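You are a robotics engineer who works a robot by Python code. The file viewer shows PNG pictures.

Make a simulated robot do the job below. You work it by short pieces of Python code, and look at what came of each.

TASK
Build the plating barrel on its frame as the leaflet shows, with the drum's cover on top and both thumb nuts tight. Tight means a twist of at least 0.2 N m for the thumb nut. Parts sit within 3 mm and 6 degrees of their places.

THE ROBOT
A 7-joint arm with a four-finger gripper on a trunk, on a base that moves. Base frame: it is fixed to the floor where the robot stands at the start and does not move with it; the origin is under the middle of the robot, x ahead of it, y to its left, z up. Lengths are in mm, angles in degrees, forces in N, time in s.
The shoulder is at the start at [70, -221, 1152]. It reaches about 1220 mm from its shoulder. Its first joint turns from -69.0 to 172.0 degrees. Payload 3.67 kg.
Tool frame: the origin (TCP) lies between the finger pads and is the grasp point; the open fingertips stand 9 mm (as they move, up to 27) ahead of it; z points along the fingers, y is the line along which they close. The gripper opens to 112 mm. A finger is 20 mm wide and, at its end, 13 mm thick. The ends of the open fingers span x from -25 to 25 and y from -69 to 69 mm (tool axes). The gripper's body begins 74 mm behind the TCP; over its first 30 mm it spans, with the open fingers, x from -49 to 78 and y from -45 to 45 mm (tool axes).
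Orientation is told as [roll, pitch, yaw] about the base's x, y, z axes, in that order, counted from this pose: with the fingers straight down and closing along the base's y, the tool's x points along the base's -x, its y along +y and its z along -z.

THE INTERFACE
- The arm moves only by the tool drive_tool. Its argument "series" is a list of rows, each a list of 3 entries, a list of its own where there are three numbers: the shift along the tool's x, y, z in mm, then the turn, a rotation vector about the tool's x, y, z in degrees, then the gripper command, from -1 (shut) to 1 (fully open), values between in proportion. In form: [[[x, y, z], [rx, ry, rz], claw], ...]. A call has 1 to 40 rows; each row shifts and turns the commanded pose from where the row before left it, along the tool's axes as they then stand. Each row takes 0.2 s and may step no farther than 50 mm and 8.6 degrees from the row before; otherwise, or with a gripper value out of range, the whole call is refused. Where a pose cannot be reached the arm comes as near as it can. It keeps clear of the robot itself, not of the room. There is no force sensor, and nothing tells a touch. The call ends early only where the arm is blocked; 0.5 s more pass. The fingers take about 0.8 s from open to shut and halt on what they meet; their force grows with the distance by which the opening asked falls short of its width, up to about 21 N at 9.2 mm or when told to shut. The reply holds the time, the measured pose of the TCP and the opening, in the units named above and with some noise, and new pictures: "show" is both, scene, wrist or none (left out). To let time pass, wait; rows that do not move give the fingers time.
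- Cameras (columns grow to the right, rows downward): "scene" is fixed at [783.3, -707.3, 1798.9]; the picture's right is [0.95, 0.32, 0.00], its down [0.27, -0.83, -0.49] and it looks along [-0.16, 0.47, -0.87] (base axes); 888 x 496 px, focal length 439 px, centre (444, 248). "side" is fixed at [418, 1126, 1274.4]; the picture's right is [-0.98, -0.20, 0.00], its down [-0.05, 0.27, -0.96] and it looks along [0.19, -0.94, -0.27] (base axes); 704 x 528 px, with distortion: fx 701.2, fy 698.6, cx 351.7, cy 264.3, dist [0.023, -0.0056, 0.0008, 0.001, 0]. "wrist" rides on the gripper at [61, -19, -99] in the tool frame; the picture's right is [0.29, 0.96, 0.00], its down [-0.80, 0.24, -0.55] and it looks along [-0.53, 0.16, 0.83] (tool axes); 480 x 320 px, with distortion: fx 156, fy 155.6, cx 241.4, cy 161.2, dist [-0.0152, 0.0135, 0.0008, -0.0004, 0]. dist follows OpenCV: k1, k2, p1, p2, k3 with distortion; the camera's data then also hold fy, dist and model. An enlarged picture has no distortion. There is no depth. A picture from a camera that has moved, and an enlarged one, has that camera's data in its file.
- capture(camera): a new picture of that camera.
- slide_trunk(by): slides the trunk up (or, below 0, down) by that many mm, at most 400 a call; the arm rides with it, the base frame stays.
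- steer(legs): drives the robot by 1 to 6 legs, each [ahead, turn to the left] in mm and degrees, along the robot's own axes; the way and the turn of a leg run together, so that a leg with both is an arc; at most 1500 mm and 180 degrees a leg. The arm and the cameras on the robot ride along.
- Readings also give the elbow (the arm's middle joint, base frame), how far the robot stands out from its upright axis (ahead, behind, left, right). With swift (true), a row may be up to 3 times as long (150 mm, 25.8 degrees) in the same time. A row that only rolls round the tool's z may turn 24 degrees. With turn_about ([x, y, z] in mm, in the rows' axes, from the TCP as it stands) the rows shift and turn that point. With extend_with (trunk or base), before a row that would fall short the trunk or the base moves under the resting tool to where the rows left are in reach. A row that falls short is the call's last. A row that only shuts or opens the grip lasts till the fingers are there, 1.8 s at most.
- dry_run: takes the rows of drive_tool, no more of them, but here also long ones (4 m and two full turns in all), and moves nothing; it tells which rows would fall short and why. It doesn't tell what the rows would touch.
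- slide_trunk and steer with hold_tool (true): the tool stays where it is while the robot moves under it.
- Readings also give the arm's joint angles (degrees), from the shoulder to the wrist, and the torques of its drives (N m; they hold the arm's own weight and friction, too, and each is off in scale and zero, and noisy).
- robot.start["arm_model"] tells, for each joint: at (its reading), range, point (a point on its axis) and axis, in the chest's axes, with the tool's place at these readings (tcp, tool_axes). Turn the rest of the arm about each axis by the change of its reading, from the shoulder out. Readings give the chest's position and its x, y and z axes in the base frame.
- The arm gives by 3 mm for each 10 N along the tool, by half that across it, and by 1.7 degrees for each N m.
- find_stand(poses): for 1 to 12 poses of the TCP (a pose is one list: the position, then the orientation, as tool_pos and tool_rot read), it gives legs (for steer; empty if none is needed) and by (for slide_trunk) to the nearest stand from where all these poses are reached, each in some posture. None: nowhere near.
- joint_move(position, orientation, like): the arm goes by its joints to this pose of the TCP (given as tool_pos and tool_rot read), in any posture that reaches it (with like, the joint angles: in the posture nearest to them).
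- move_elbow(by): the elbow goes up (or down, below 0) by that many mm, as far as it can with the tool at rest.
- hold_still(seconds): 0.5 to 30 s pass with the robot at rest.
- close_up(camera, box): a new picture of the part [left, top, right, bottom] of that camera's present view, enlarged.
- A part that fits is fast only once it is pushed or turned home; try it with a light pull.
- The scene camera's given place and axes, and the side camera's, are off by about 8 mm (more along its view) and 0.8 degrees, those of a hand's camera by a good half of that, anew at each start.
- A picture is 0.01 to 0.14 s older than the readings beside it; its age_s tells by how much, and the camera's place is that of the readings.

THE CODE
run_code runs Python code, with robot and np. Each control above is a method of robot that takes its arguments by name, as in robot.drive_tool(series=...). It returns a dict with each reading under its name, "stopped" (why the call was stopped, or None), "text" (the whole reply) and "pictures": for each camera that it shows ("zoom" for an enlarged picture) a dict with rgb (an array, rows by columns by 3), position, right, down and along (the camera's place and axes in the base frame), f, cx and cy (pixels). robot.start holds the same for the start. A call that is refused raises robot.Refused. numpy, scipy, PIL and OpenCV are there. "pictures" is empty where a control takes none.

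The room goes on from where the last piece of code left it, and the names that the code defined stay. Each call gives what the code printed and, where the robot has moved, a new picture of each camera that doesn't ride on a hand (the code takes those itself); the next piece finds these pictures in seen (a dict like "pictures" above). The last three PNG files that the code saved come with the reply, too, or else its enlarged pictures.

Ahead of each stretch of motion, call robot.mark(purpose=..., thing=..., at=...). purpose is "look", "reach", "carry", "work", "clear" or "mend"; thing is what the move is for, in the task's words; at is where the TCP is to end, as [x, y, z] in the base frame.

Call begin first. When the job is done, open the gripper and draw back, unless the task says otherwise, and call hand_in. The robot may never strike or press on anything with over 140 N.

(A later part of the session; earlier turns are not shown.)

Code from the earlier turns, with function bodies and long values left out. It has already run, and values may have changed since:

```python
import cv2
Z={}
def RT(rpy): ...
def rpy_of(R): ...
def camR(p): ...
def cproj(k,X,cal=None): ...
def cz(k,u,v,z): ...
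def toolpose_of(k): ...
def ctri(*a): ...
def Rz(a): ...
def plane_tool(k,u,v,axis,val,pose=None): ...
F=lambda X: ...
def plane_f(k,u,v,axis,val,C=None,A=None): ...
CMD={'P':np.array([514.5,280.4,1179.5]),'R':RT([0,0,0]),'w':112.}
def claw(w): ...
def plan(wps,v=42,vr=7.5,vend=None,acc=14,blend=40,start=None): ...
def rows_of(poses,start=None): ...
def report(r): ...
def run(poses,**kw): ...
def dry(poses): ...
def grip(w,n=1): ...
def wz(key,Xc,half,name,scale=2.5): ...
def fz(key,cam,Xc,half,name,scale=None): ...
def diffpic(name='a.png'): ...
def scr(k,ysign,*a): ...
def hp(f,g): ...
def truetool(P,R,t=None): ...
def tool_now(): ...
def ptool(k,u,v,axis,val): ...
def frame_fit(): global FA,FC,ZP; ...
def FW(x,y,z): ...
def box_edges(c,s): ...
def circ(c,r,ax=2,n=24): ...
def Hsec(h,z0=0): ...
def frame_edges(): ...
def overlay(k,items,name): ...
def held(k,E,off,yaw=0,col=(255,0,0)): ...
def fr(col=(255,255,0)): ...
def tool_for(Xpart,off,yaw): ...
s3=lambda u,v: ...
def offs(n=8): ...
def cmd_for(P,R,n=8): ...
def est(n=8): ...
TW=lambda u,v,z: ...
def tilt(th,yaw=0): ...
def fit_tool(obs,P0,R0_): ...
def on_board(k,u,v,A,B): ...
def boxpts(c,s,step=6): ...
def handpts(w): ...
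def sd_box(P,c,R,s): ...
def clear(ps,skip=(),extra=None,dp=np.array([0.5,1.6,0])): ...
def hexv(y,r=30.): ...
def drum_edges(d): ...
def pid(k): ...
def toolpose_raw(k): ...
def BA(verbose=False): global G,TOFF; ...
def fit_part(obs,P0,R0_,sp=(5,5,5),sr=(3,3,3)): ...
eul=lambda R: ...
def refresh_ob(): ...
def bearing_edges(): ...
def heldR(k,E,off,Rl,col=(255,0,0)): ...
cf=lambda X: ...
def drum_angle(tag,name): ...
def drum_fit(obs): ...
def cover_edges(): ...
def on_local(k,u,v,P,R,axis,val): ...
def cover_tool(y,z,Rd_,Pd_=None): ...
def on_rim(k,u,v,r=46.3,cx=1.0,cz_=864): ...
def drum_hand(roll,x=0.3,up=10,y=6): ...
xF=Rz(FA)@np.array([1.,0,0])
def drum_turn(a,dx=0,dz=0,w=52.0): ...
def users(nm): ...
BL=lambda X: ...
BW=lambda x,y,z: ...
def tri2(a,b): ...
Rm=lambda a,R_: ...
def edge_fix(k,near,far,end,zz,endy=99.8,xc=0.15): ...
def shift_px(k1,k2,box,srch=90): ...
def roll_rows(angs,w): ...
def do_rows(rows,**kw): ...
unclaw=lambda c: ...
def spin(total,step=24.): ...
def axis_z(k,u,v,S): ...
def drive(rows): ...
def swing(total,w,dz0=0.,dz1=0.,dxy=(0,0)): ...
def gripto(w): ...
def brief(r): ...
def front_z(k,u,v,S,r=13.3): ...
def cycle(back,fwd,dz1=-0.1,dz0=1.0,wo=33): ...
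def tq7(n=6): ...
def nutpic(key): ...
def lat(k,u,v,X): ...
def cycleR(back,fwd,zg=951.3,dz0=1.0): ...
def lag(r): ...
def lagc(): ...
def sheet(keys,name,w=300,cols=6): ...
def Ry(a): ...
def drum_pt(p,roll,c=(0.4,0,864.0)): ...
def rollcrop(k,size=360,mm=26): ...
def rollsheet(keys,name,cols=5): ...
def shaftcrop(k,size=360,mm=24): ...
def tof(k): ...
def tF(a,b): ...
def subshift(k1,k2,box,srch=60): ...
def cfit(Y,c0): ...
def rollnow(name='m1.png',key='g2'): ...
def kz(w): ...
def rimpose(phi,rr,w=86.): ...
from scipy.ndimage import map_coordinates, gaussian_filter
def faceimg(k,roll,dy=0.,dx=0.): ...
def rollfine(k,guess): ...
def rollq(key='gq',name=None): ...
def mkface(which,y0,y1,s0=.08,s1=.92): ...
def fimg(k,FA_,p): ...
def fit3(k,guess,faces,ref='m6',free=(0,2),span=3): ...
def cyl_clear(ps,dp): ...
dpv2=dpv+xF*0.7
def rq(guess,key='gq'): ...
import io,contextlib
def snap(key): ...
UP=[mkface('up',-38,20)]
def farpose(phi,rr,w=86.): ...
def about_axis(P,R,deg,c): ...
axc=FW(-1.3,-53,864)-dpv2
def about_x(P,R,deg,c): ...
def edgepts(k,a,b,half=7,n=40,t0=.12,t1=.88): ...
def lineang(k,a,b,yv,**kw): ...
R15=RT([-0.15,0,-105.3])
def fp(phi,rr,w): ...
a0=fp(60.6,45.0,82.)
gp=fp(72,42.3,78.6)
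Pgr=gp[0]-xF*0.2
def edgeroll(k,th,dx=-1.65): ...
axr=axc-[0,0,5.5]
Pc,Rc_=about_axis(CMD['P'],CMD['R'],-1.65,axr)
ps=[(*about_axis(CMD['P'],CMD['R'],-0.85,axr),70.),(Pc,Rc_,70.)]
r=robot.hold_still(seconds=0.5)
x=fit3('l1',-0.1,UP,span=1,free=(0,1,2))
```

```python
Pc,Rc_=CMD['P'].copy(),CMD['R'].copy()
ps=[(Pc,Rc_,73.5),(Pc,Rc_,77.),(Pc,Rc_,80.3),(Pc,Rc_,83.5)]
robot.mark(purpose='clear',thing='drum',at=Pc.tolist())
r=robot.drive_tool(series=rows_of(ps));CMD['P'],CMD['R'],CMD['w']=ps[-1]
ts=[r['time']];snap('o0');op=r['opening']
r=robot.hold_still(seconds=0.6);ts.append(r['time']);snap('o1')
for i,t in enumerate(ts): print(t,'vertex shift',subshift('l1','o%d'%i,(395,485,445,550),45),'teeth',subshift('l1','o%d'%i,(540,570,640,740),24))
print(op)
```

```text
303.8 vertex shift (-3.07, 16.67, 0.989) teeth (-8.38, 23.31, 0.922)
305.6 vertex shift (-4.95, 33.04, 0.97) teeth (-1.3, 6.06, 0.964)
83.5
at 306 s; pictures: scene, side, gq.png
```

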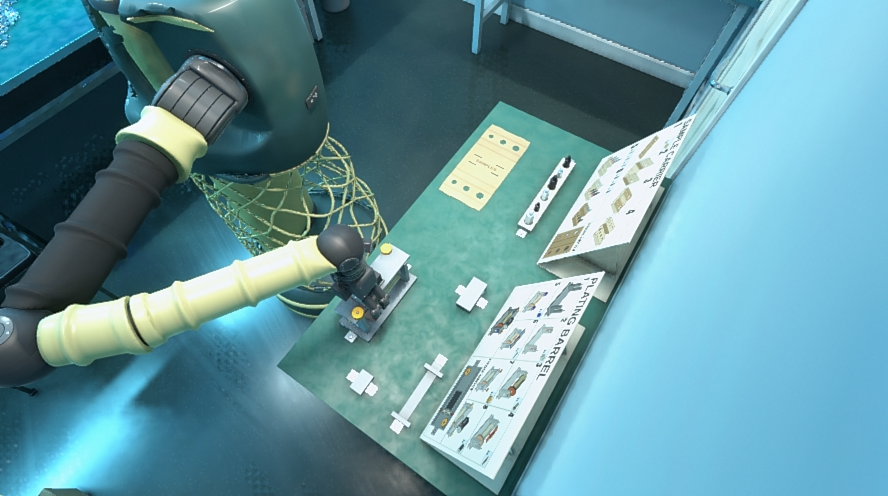

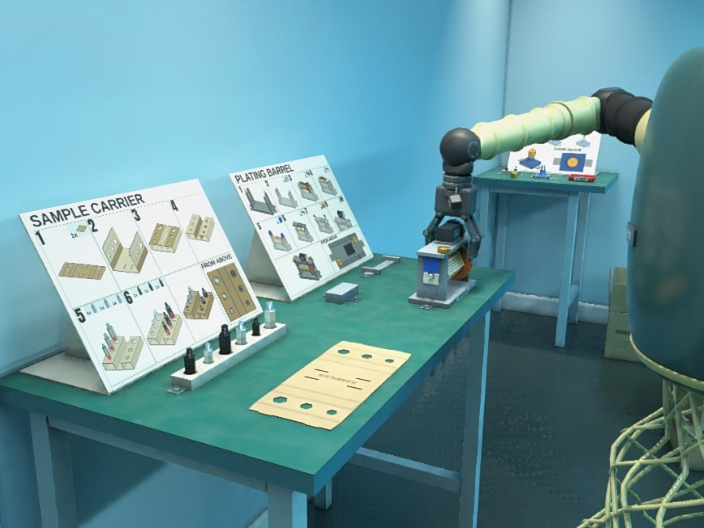

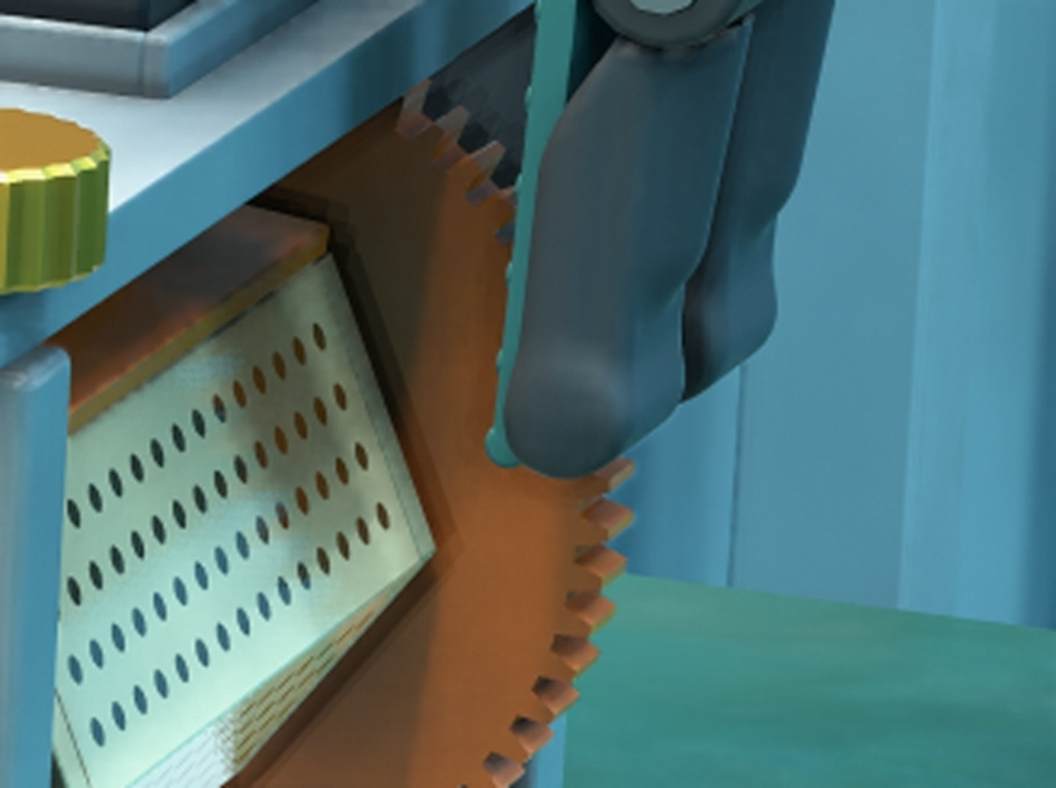

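```python
def gray(k): return cv2.cvtColor(np.ascontiguousarray(Z[k]['rgb']),cv2.COLOR_RGB2GRAY).astype(np.float32)
VT=gray('l1')[490:540,400:442]
def troll(k):
    m=cv2.matchTemplate(gray(k)[420:620,375:465],VT,cv2.TM_CCOEFF_NORMED);_,mx,_,l=cv2.minMaxLoc(m)
    th=-(l[1]+420-490)/5.35;dx=-1.5-((l[0]+375-400)+0.05*(l[1]+420-490)+(1-np.cos(np.radians(th)))*306)/10.3
    rr=Z[k]['rgb'];g=cv2.GaussianBlur(rr[200:788,200:480].astype(np.float32),(0,0),1)
    def la(a,b,t1):
        d=(b-a)/np.linalg.norm(b-a);nn=np.array([-d[1],d[0]]);ss=np.linspace(-8,8,33);P=a+np.linspace(.12,t1,36)[:,None]*(b-a)
        Q=(P[:,None,:]+ss[None,:,None]*nn-200).astype(np.float32)
        v=np.stack([map_coordinates(g[...,c],[Q[...,1],Q[...,0]],order=1,mode='nearest') for c in range(3)],-1);gr=np.linalg.norm(np.gradient(v,axis=1),axis=2)
        i=gr.argmax(1);w=np.clip(gr-.6*gr.max(1,keepdims=True),0,None)*(abs(ss[None]-ss[i][:,None])<4);E=P+nn*((w@ss)/w.sum(1))[:,None]
        X=np.array([plane_f(k,u,v_,1,-44.5) for u,v_ in E])[:,[0,2]]
        for _ in range(3):
            c=X.mean(0);dd=np.linalg.svd(X-c)[2][0];res=(X-c)@np.array([-dd[1],dd[0]]);X=X[abs(res)<2.2*res.std()+1e-3]
        if dd[1]<0: dd=-dd
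        return np.degrees(np.arctan2(dd[0],dd[1])),c,dd
    pr=lambda p: cproj(k,drum_pt(p,th,(0.4+dx,0,864)))[0]
    a1,c1,d1=la(pr((-29.7,-44.5,0)),pr((-14.85,-44.5,25.7)),.8);a2,c2,d2=la(pr((-29.7,-44.5,0)),pr((-14.85,-44.5,-25.7)),.7)
    t=(a1+a2)/2+.03;V=c1+d1*np.linalg.solve(np.stack([d1,-d2],1),c2-c1)[0]
    return round(t,2),round(V[0]+29.7*np.cos(np.radians(t)),2),round(V[1]-29.7*np.sin(np.radians(t)),2)
import time
t0=time.time()
for k in ('h1','h2','h3','h4','h6','j0','j4','k0','k1','k3','l0','l1','o0','o1'): print(k,troll(k))
print((time.time()-t0)/14)
a0=fp(54.6,45.8,86.)
ps=[(a0[0]*.6+CMD['P']*.4+xF*1.5,about_axis(CMD['P'],CMD['R'],1.0,axr)[1],87.),(a0[0],R15,87.),fp(55.0,44.0,87.),fp(55.3,43.0,87.),fp(59,42.9,87.),fp(62.5,42.9,87.),fp(65.0,42.9,87.)]
ps[1]=fp(54.6,45.8,87.)
print(cyl_clear(ps,dpv2))
```

```text
h1 (np.float64(-3.32), np.float64(-1.5), np.float64(863.9))
h2 (np.float64(-2.98), np.float64(-1.39), np.float64(863.9))
h3 (np.float64(-6.74), np.float64(-1.45), np.float64(863.94))
h4 (np.float64(-9.28), np.float64(-1.51), np.float64(863.88))
h6 (np.float64(-10.57), np.float64(-1.52), np.float64(863.84))
j0 (np.float64(-4.08), np.float64(-1.53), np.float64(863.94))
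j4 (np.float64(-1.6), np.float64(-1.54), np.float64(864.07))
k0 (np.float64(-4.52), np.float64(-1.54), np.float64(864.02))
k1 (np.float64(-6.87), np.float64(-1.57), np.float64(864.04))
k3 (np.float64(-10.54), np.float64(-1.63), np.float64(863.95))
l0 (np.float64(1.25), np.float64(-1.38), np.float64(863.99))
l1 (np.float64(-0.32), np.float64(-1.32), np.float64(864.15))
o0 (np.float64(-3.0), np.float64(-1.18), np.float64(863.71))
o1 (np.float64(-6.67), np.float64(-1.23), np.float64(863.73))
0.032508288111005514
[(np.float64(7.3), np.float64(10.4), np.float64(5.1)), (np.float64(6.3), np.float64(16.2), np.float64(3.6)), (np.float64(4.5), np.float64(16.8), np.float64(1.8)), (np.float64(3.5), np.float64(17.0), np.float64(0.8)), (np.float64(3.3), np.float64(14.7), np.float64(0.5)), (np.float64(3.3), np.float64(12.6), np.float64(0.4)), (np.float64(3.3), np.float64(11.2), np.float64(0.3))]
at 306 s; pictures: none, as the robot has not moved
```

```python
r=robot.hold_still(seconds=5.0);snap('p0');print(r['time'],troll('p0'))
def go(ps):
    r=robot.drive_tool(series=rows_of(ps));CMD['P'],CMD['R'],CMD['w']=ps[-1]
    if r['stopped']: print(r['text'])
    return r
robot.mark(purpose='mend',thing='drum',at=ps[-1][0].tolist())
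r=go(ps);snap('p1');print(r['time'],troll('p1'),r['opening'])
for i in (2,3):
    r=robot.hold_still(seconds=1.0);snap('p%d'%i);print(r['time'],troll('p%d'%i),'finger',subshift('p1','p%d'%i,(535,340,680,440),15))
```

```text
310.6 (np.float64(-10.74), np.float64(-1.29), np.float64(863.63))
312.3 (np.float64(0.09), np.float64(-1.59), np.float64(864.03)) 87.0
313.3 (np.float64(-0.07), np.float64(-1.63), np.float64(864.08)) finger (0.2, -0.95, 0.995)
314.3 (np.float64(-0.05), np.float64(-1.65), np.float64(864.09)) finger (0.13, -0.99, 0.995)
at 314 s; pictures: scene, side, gq.png
```

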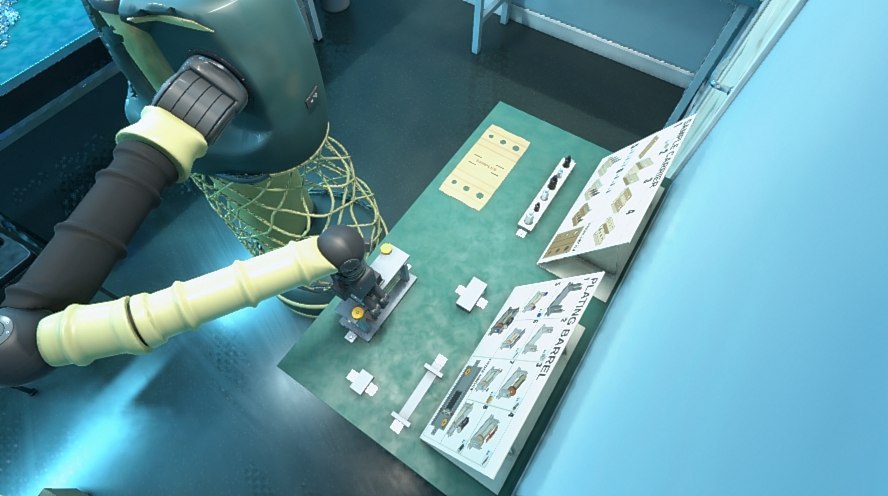

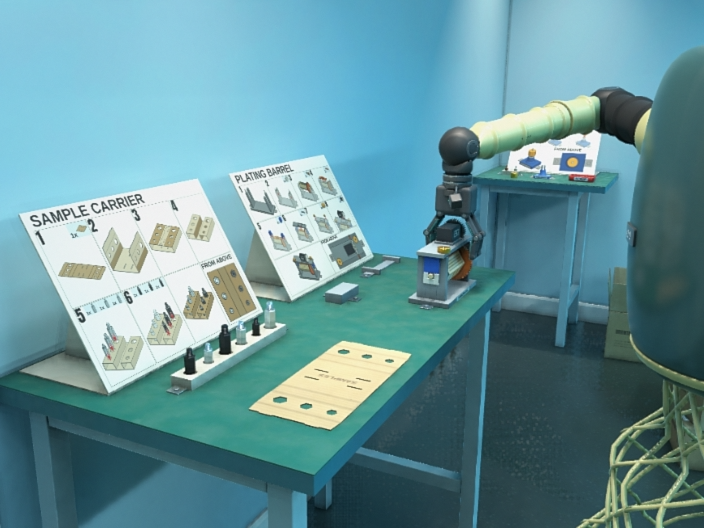

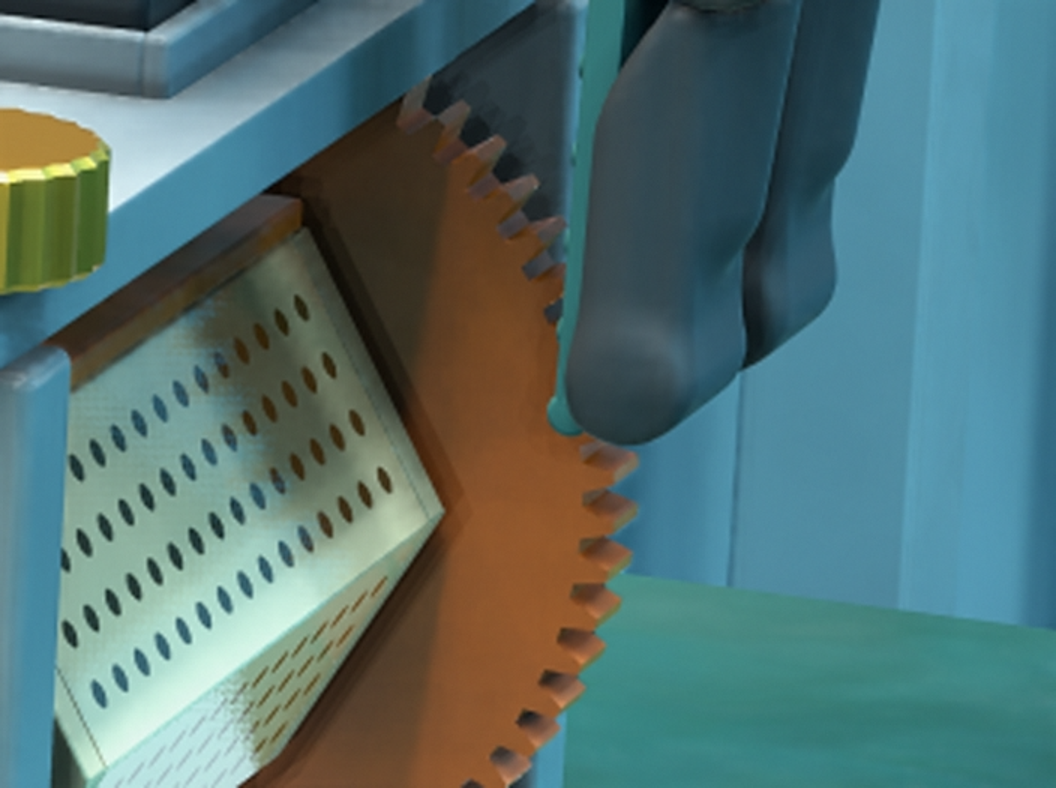

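```python
phi,rr=65.0,42.9;TGT=-0.2;th=-0.05;hist=[]
robot.mark(purpose='clear',thing='drum',at=fp(phi,45.0,87.)[0].tolist())
for i in range(4):
    rr+=0.25;phi+=float(np.clip(-(th-TGT)*0.7,-.4,.4))
    r=go([fp(phi,rr,87.)]);snap('q');o=troll('q');th=o[0];f=subshift('p3','q',(540,340,685,445),25)
    hist.append((r['time'],phi,rr,o,f));print(r['time'],round(phi,2),round(rr,2),[float(x) for x in o],'finger mm',round(-f[0]/10.5,2),round(-f[1]/10.5,2),'cmd',(F(CMD['P'])-F(fp(65,42.9,87.)[0]))[[0,2]])
    if abs(th-TGT)>0.8: break
```

```text
314.8 64.89 43.15 [-0.84, -1.6, 864.08] finger mm 0.1 0.59 cmd [0.19 0.18]
315.1 65.3 43.4 [-0.89, -1.55, 864.05] finger mm 0.1 0.65 cmd [0.55 0.01]
315.9 65.7 43.65 [1.43, -1.53, 864.04] finger mm 0.83 -0.04 cmd [ 0.9  -0.16]
at 316 s; pictures: scene, side, gq.png
```

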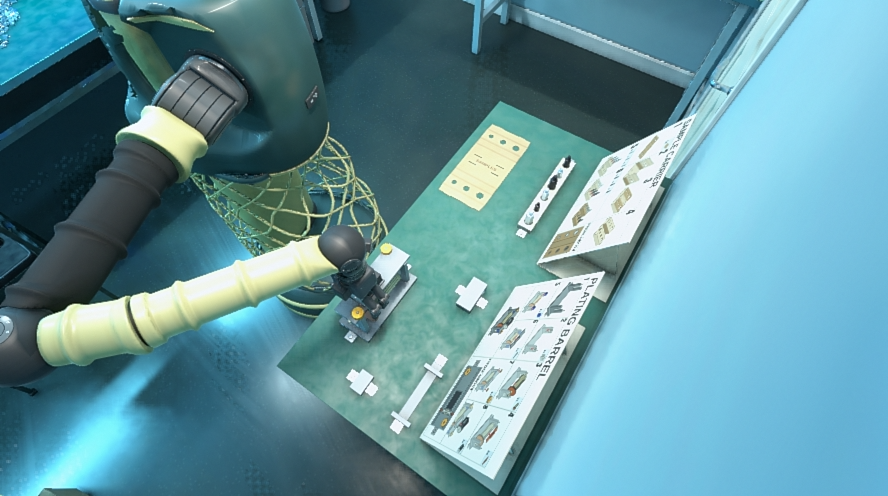

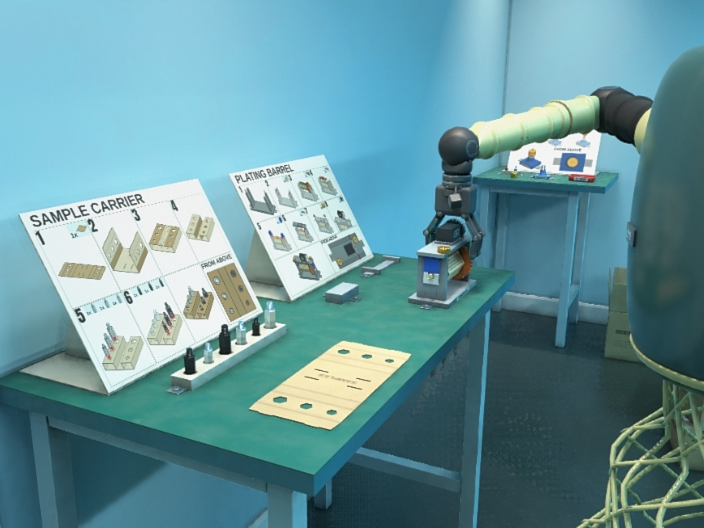

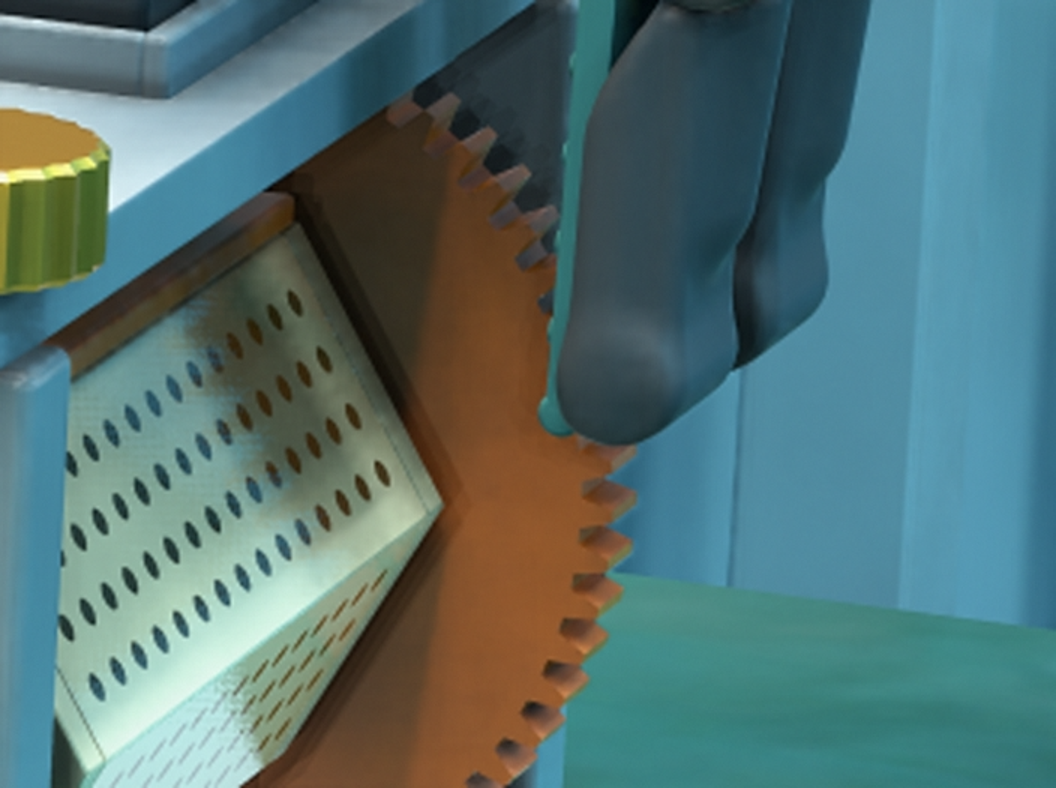

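```python
for i in range(2):
    r=robot.hold_still(seconds=1.0);snap('q');f=subshift('p3','q',(540,340,685,445),25)
    print(r['time'],[float(x) for x in troll('q')],'finger mm',round(-f[0]/10.5,2),round(-f[1]/10.5,2),r['joint torques'],r['chest position'])
with contextlib.redirect_stdout(io.StringIO()): fz('s19','side',FW(0,95,864),14,'m2.png',1.5)
print('left shaft end',subshift('s11','s19',(500,345,625,455),25),'bearing',subshift('s11','s19',(380,470,765,610),15))
```

```text
316.9 [1.25, -1.5, 864.03] finger mm 0.87 0.03 [18.83, -23.65, 16.61, 0.25, 0.5, 0.35, 0.07] [-0.3, -0.4, 1151.9]
317.9 [1.24, -1.5, 864.04] finger mm 0.86 0.02 [18.48, -24.77, 16.81, 0.35, 0.56, 0.23, 0.02] [-0.3, -0.4, 1151.9]
left shaft end (0.01, -0.37, 0.992) bearing (0.04, -0.07, 1.0)
at 318 s; pictures: scene, side, gq.png, m2.png
```

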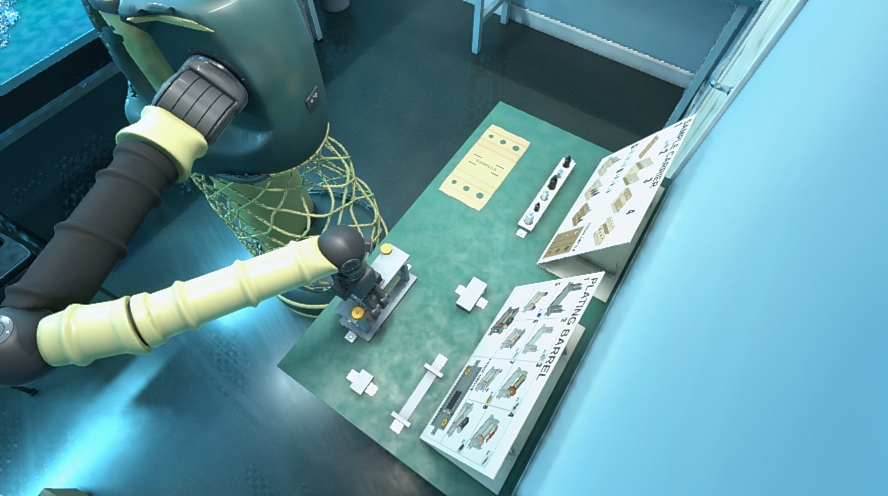

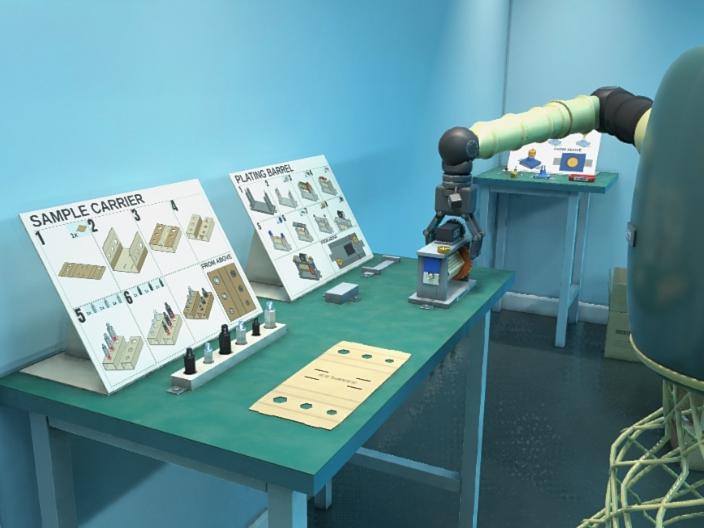

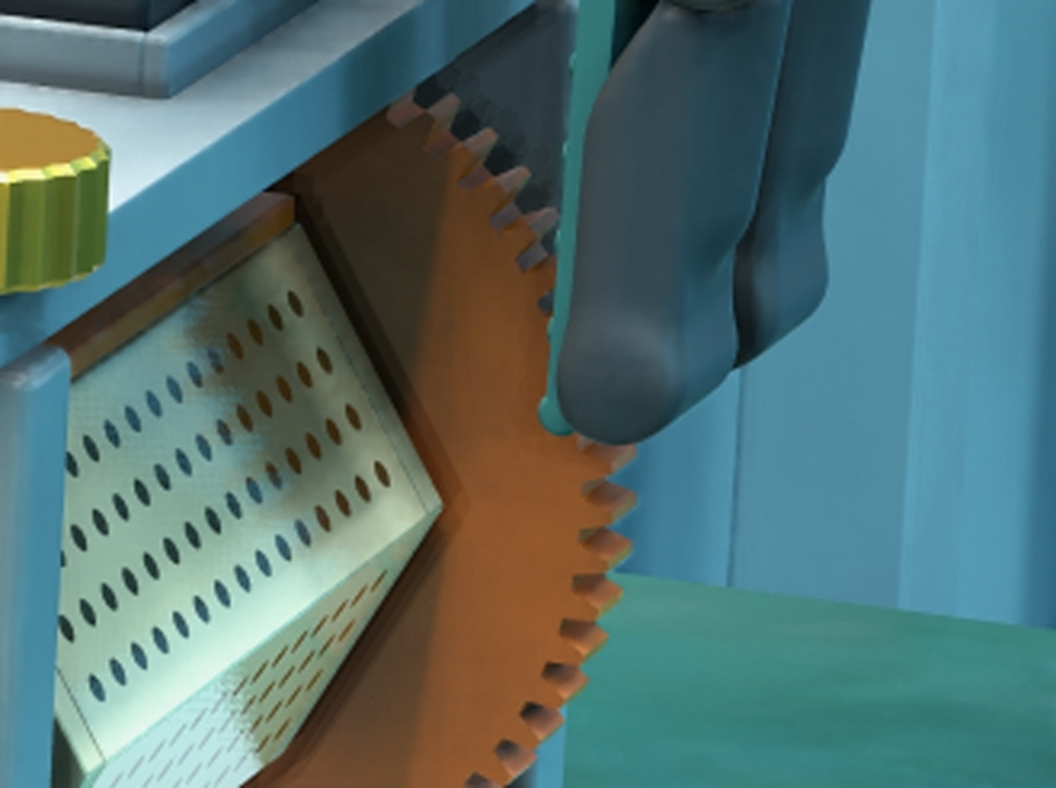

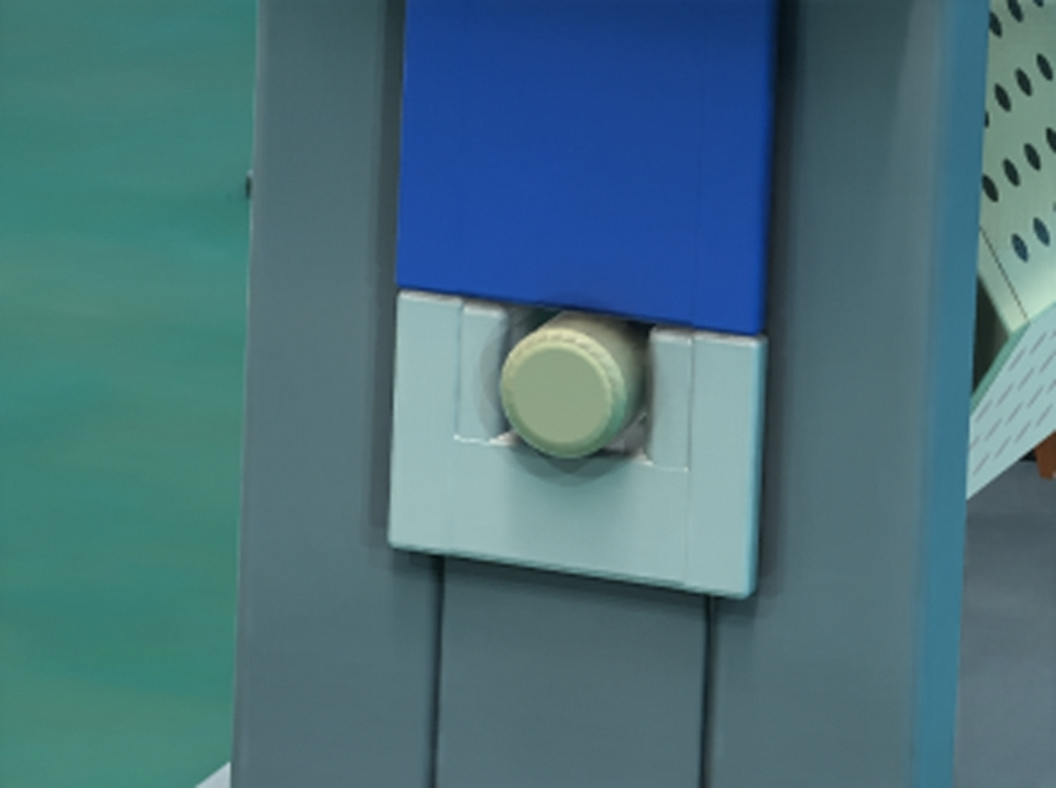

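```python
def trunk(by):
    r=robot.slide_trunk(by=by);CMD['P']=CMD['P']+[0,0,by]
    r2=robot.hold_still(seconds=0.5);snap('q');f=subshift('p3','q',(540,340,685,445),30);o=[float(x) for x in troll('q')]
    print(r['time'],r2['time'],r['stopped'],o,'finger mm',round(-f[0]/10.5,2),round(-f[1]/10.5,2),r2['chest position']);return o
robot.mark(purpose='mend',thing='drum',at=(CMD['P']+[0,0,1.2]).tolist())
try:
    o=trunk(0.6)
except robot.Refused as e: print('refused',e)
```

```text
318.3 318.8 None [0.46, -1.44, 864.0] finger mm 0.72 0.58 [-0.3, -0.4, 1151.9]
at 319 s; pictures: scene, side, gq.png
```

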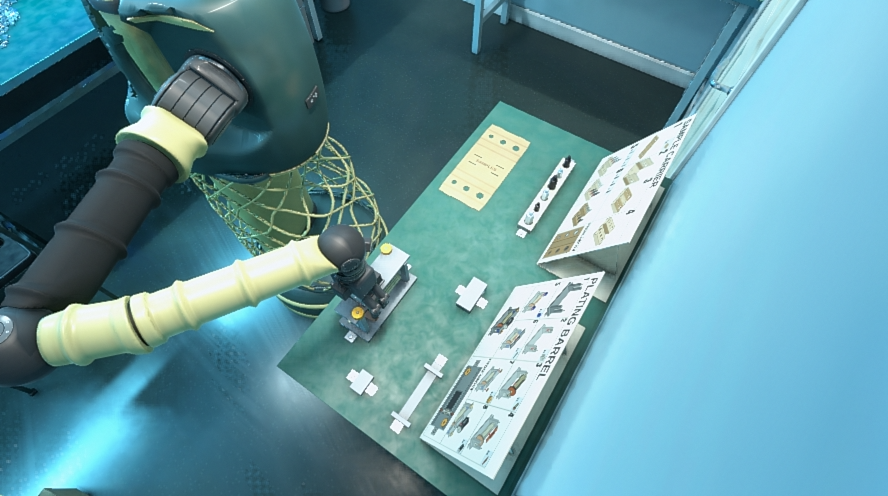

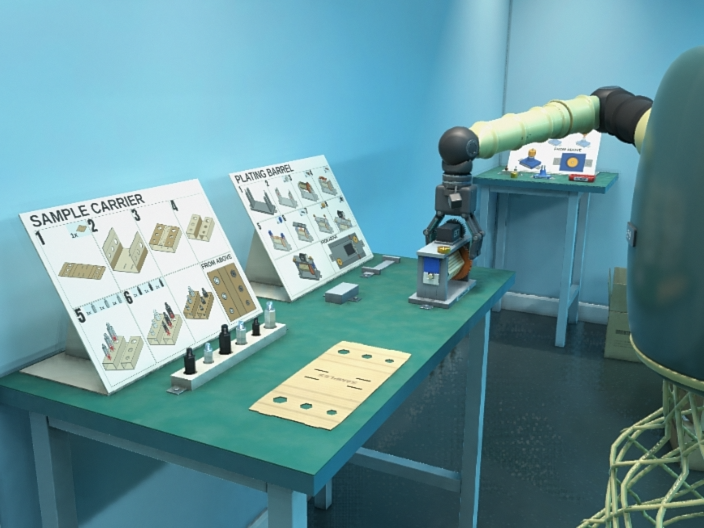

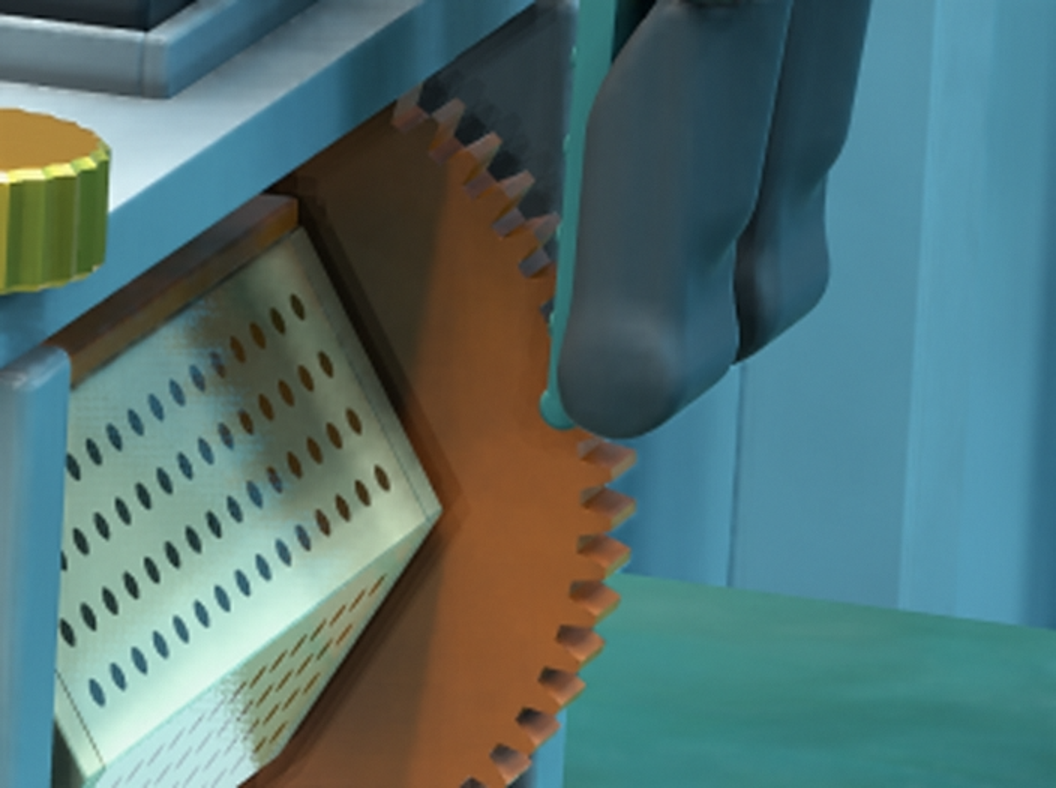

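```python
o=trunk(0.25)
if 0.0<o[0]<0.4: o=trunk(float(np.clip((o[0]+0.2)/1.35,0.1,0.35)))
```

```text
319.3 319.8 None [0.86, -1.45, 864.01] finger mm 0.76 0.57 [-0.3, -0.4, 1151.9]
at 320 s; pictures: scene, side, gq.png
```

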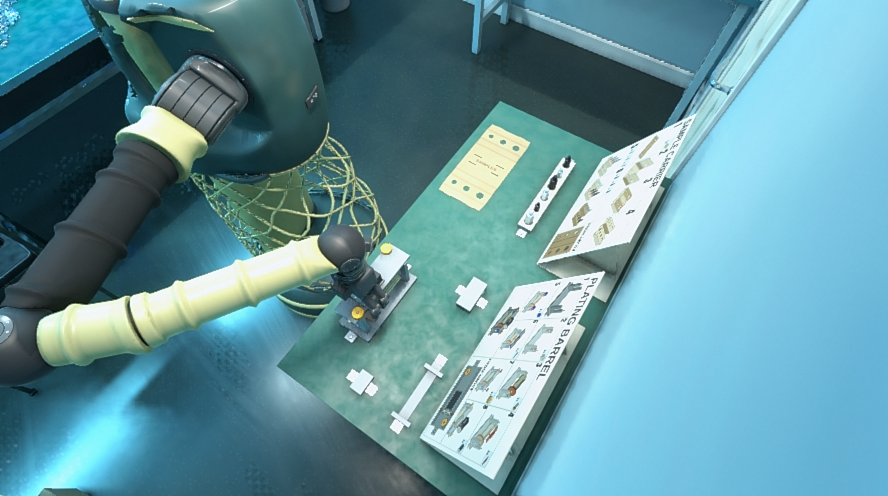

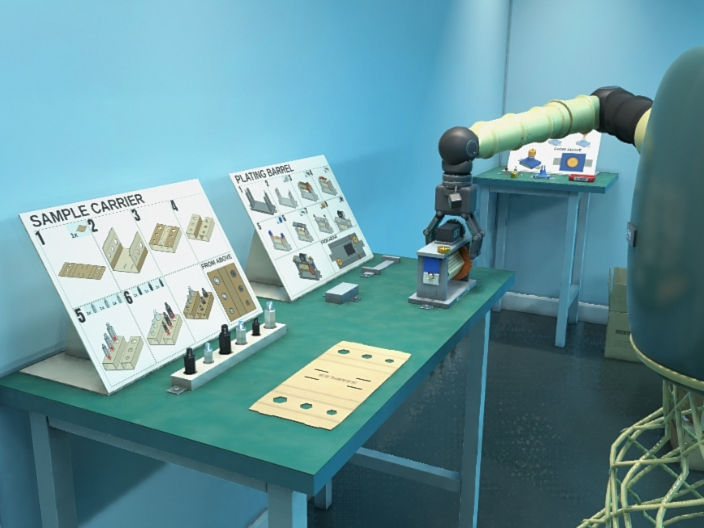

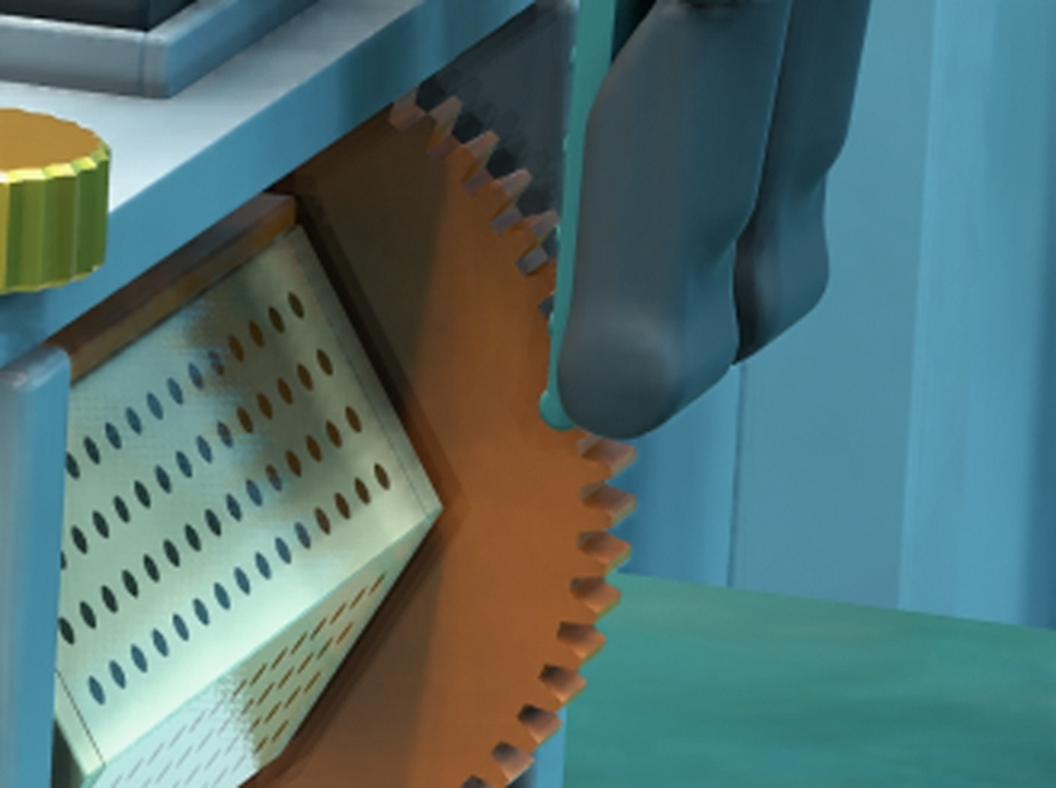

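```python
ph=np.radians(65.5);ER=xF*np.sin(ph)+np.array([0,0,np.cos(ph)]);ET=xF*np.cos(ph)-np.array([0,0,np.sin(ph)])
def look(tag=''):
    r2=robot.hold_still(seconds=0.6);snap('q');f=subshift('p3','q',(540,340,685,445),40);o=[float(x) for x in troll('q')]
    fx,fz_=-f[0]/10.5,-f[1]/10.5
    print(tag,r2['time'],o,'finger radial',round(fx*np.sin(ph)+fz_*np.cos(ph),2),'tangential',round(fx*np.cos(ph)-fz_*np.sin(ph),2));return o
def nudge(steps):
    ps=[];P=CMD['P'].copy()
    for dr,dt in steps: P=P+ER*dr+ET*dt;ps.append((P,CMD['R'],CMD['w']))
    go(ps)
robot.mark(purpose='mend',thing='drum',at=(CMD['P']-ER*.35-ET*1.1).tolist())
nudge([(-0.35,0),(0,-0.55),(0,-0.55)]);o=look();o=look()
```

```text
321.5 [0.19, -1.55, 864.1] finger radial 0.72 tangential -1.99
 322.1 [0.23, -1.55, 864.09] finger radial 0.69 tangential -2.0
at 322 s; pictures: scene, side, gq.png
```

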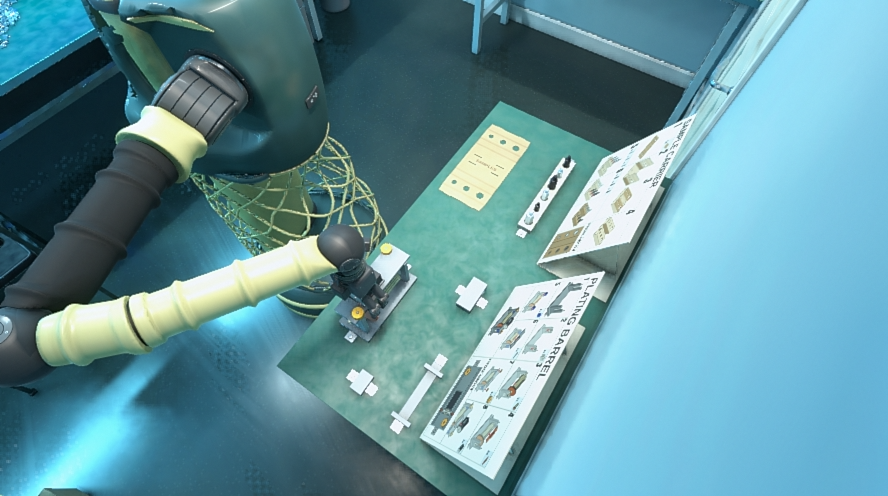

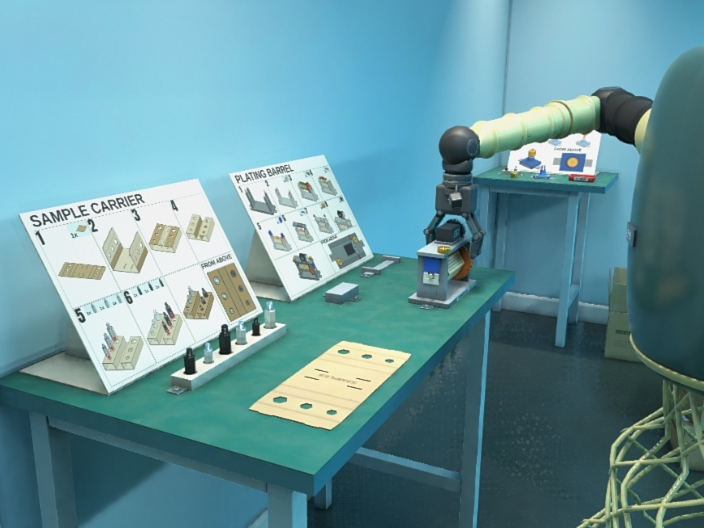

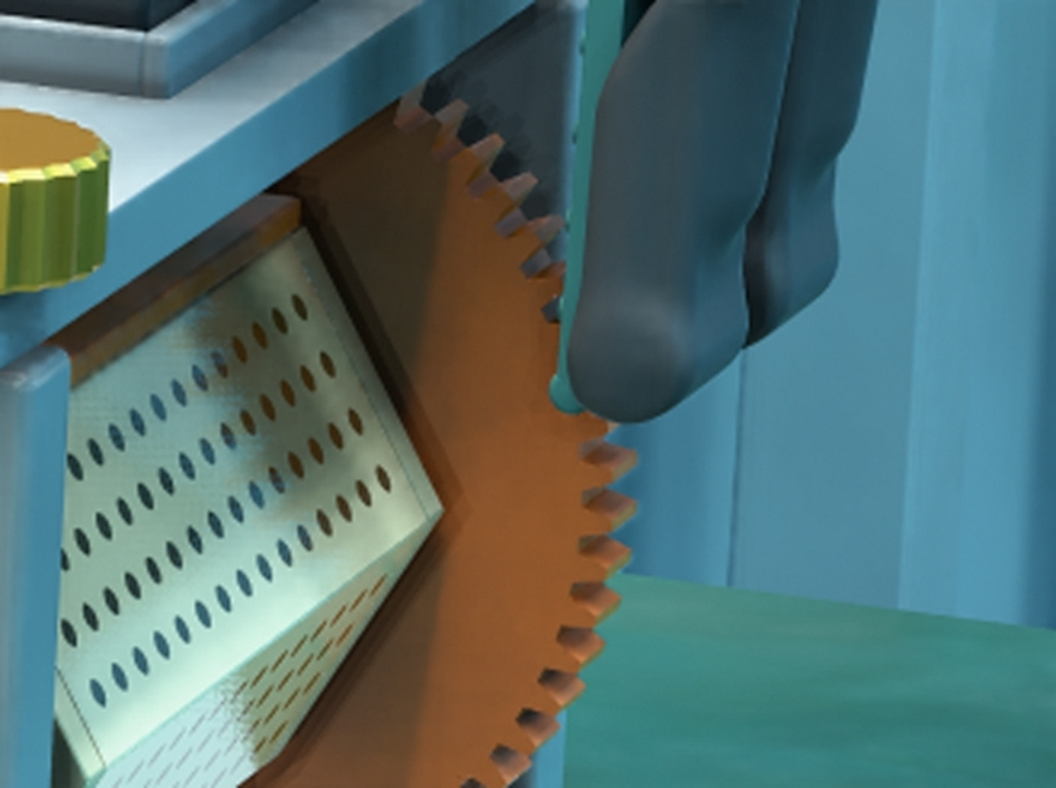

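```python
nudge([(0,-0.42)]);o=look();o=look()
```

```text
323.5 [0.38, -1.48, 864.0] finger radial 0.54 tangential -2.28
 324.1 [0.37, -1.49, 864.0] finger radial 0.53 tangential -2.28
at 324 s; pictures: scene, side, gq.png
```

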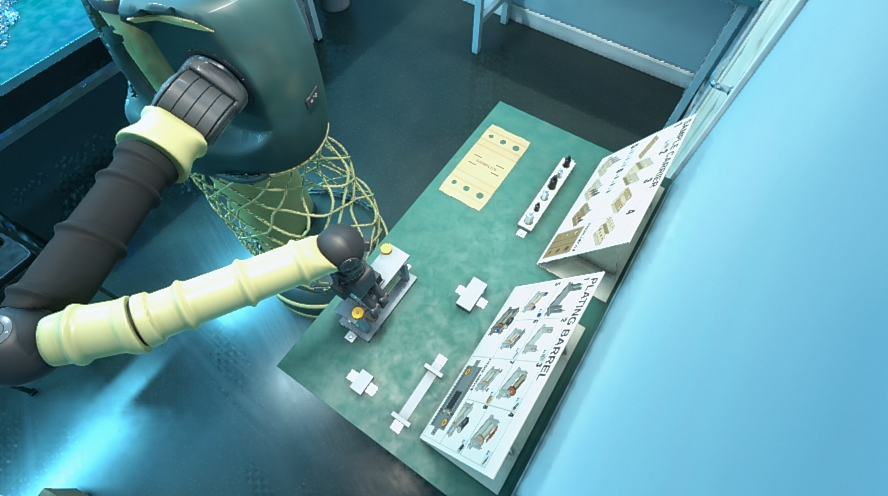

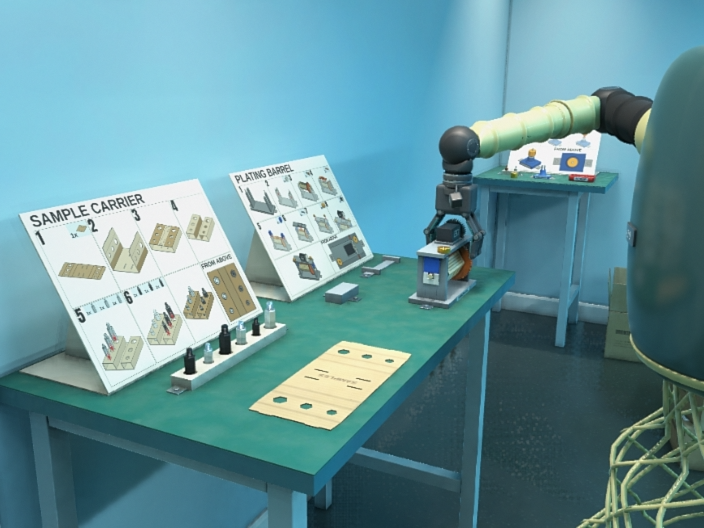

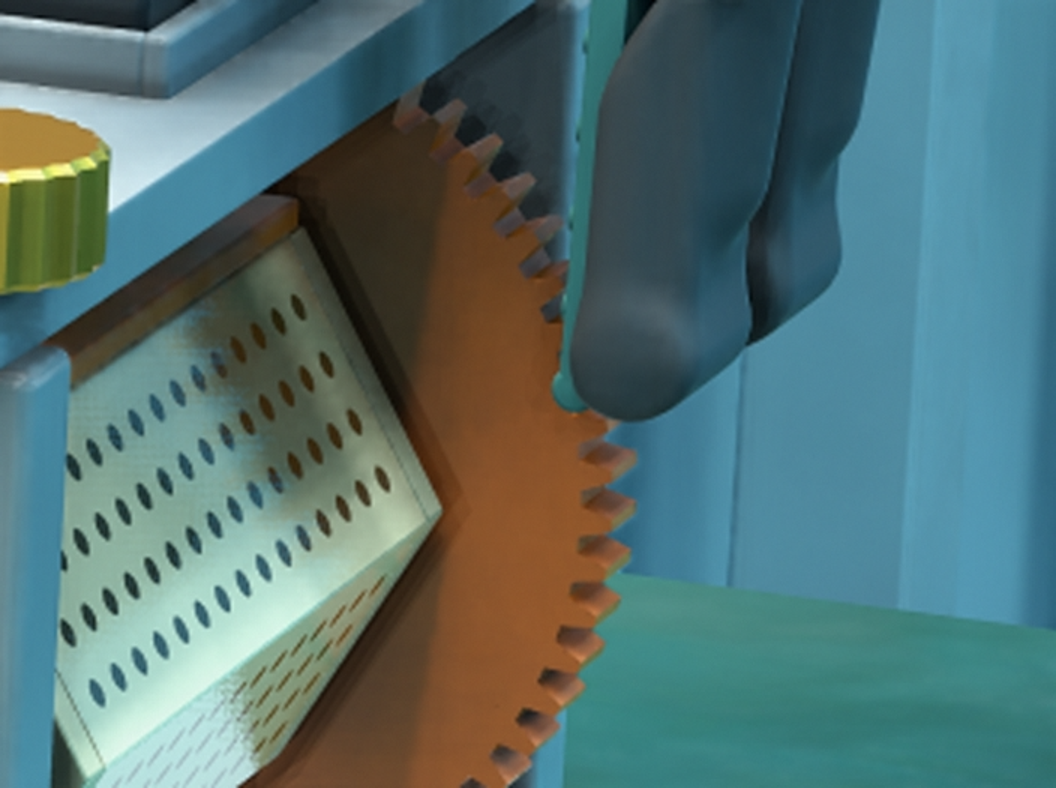

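```python
nudge([(0,-0.5)]);o=look();o=look()
```

```text
325.1 [-0.46, -1.42, 863.97] finger radial 0.72 tangential -2.81
 325.8 [-0.4, -1.41, 863.96] finger radial 0.7 tangential -2.8
at 326 s; pictures: scene, side, gq.png
```

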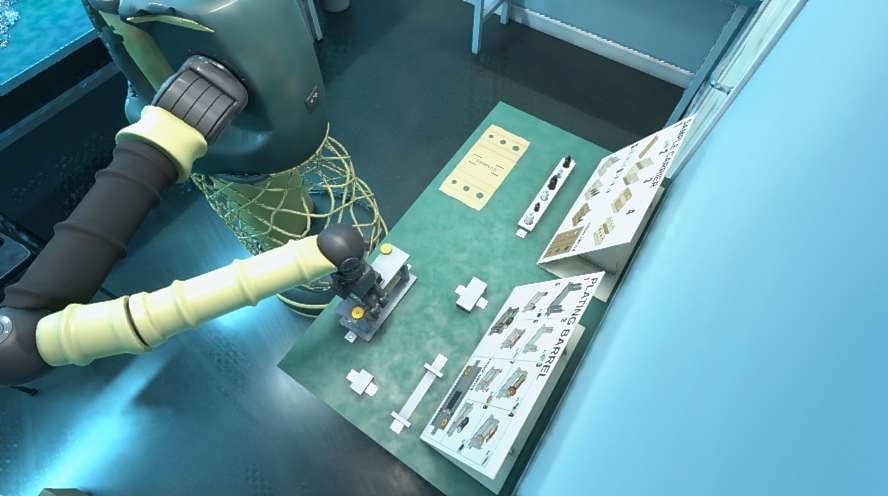

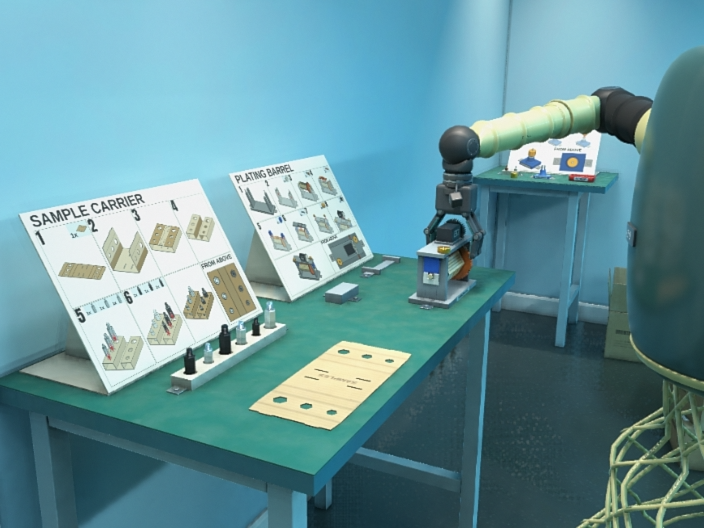

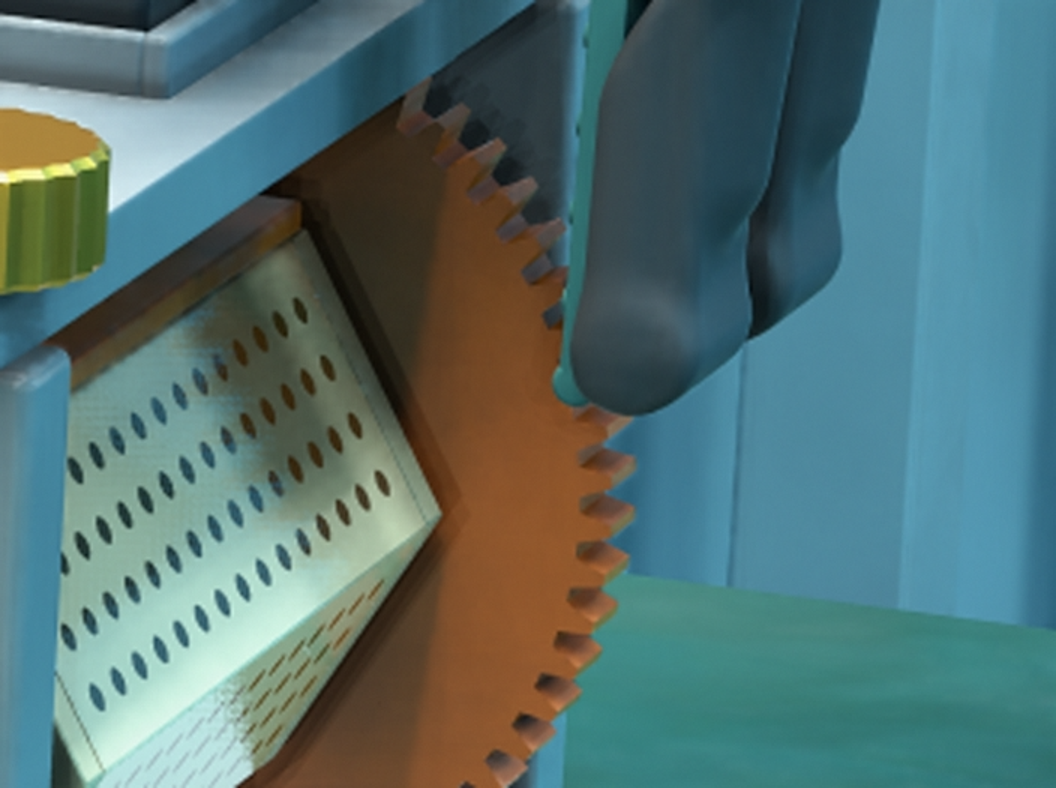

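```python
o=look()
if -0.5<o[0]<-0.12:
    robot.mark(purpose='clear',thing='drum',at=CMD['P'].tolist())
    r=gripto(90.5);ts=[r['time']];snap('u0')
    for i,s in enumerate((0.6,1.0,2.0)):
        r=robot.hold_still(seconds=s);ts.append(r['time']);snap('u%d'%(i+1))
    for i,t in enumerate(ts): print(t,[float(x) for x in troll('u%d'%i)])
```

```text
326.4 [-0.4, -1.42, 863.97] finger radial 0.71 tangential -2.8
327.2 [11.92, -0.63, 863.94]
328.1 [12.13, -0.6, 863.94]
329.1 [12.14, -0.6, 863.94]
331.1 [12.14, -0.6, 863.94]
at 331 s; pictures: scene, side, gq.png
```

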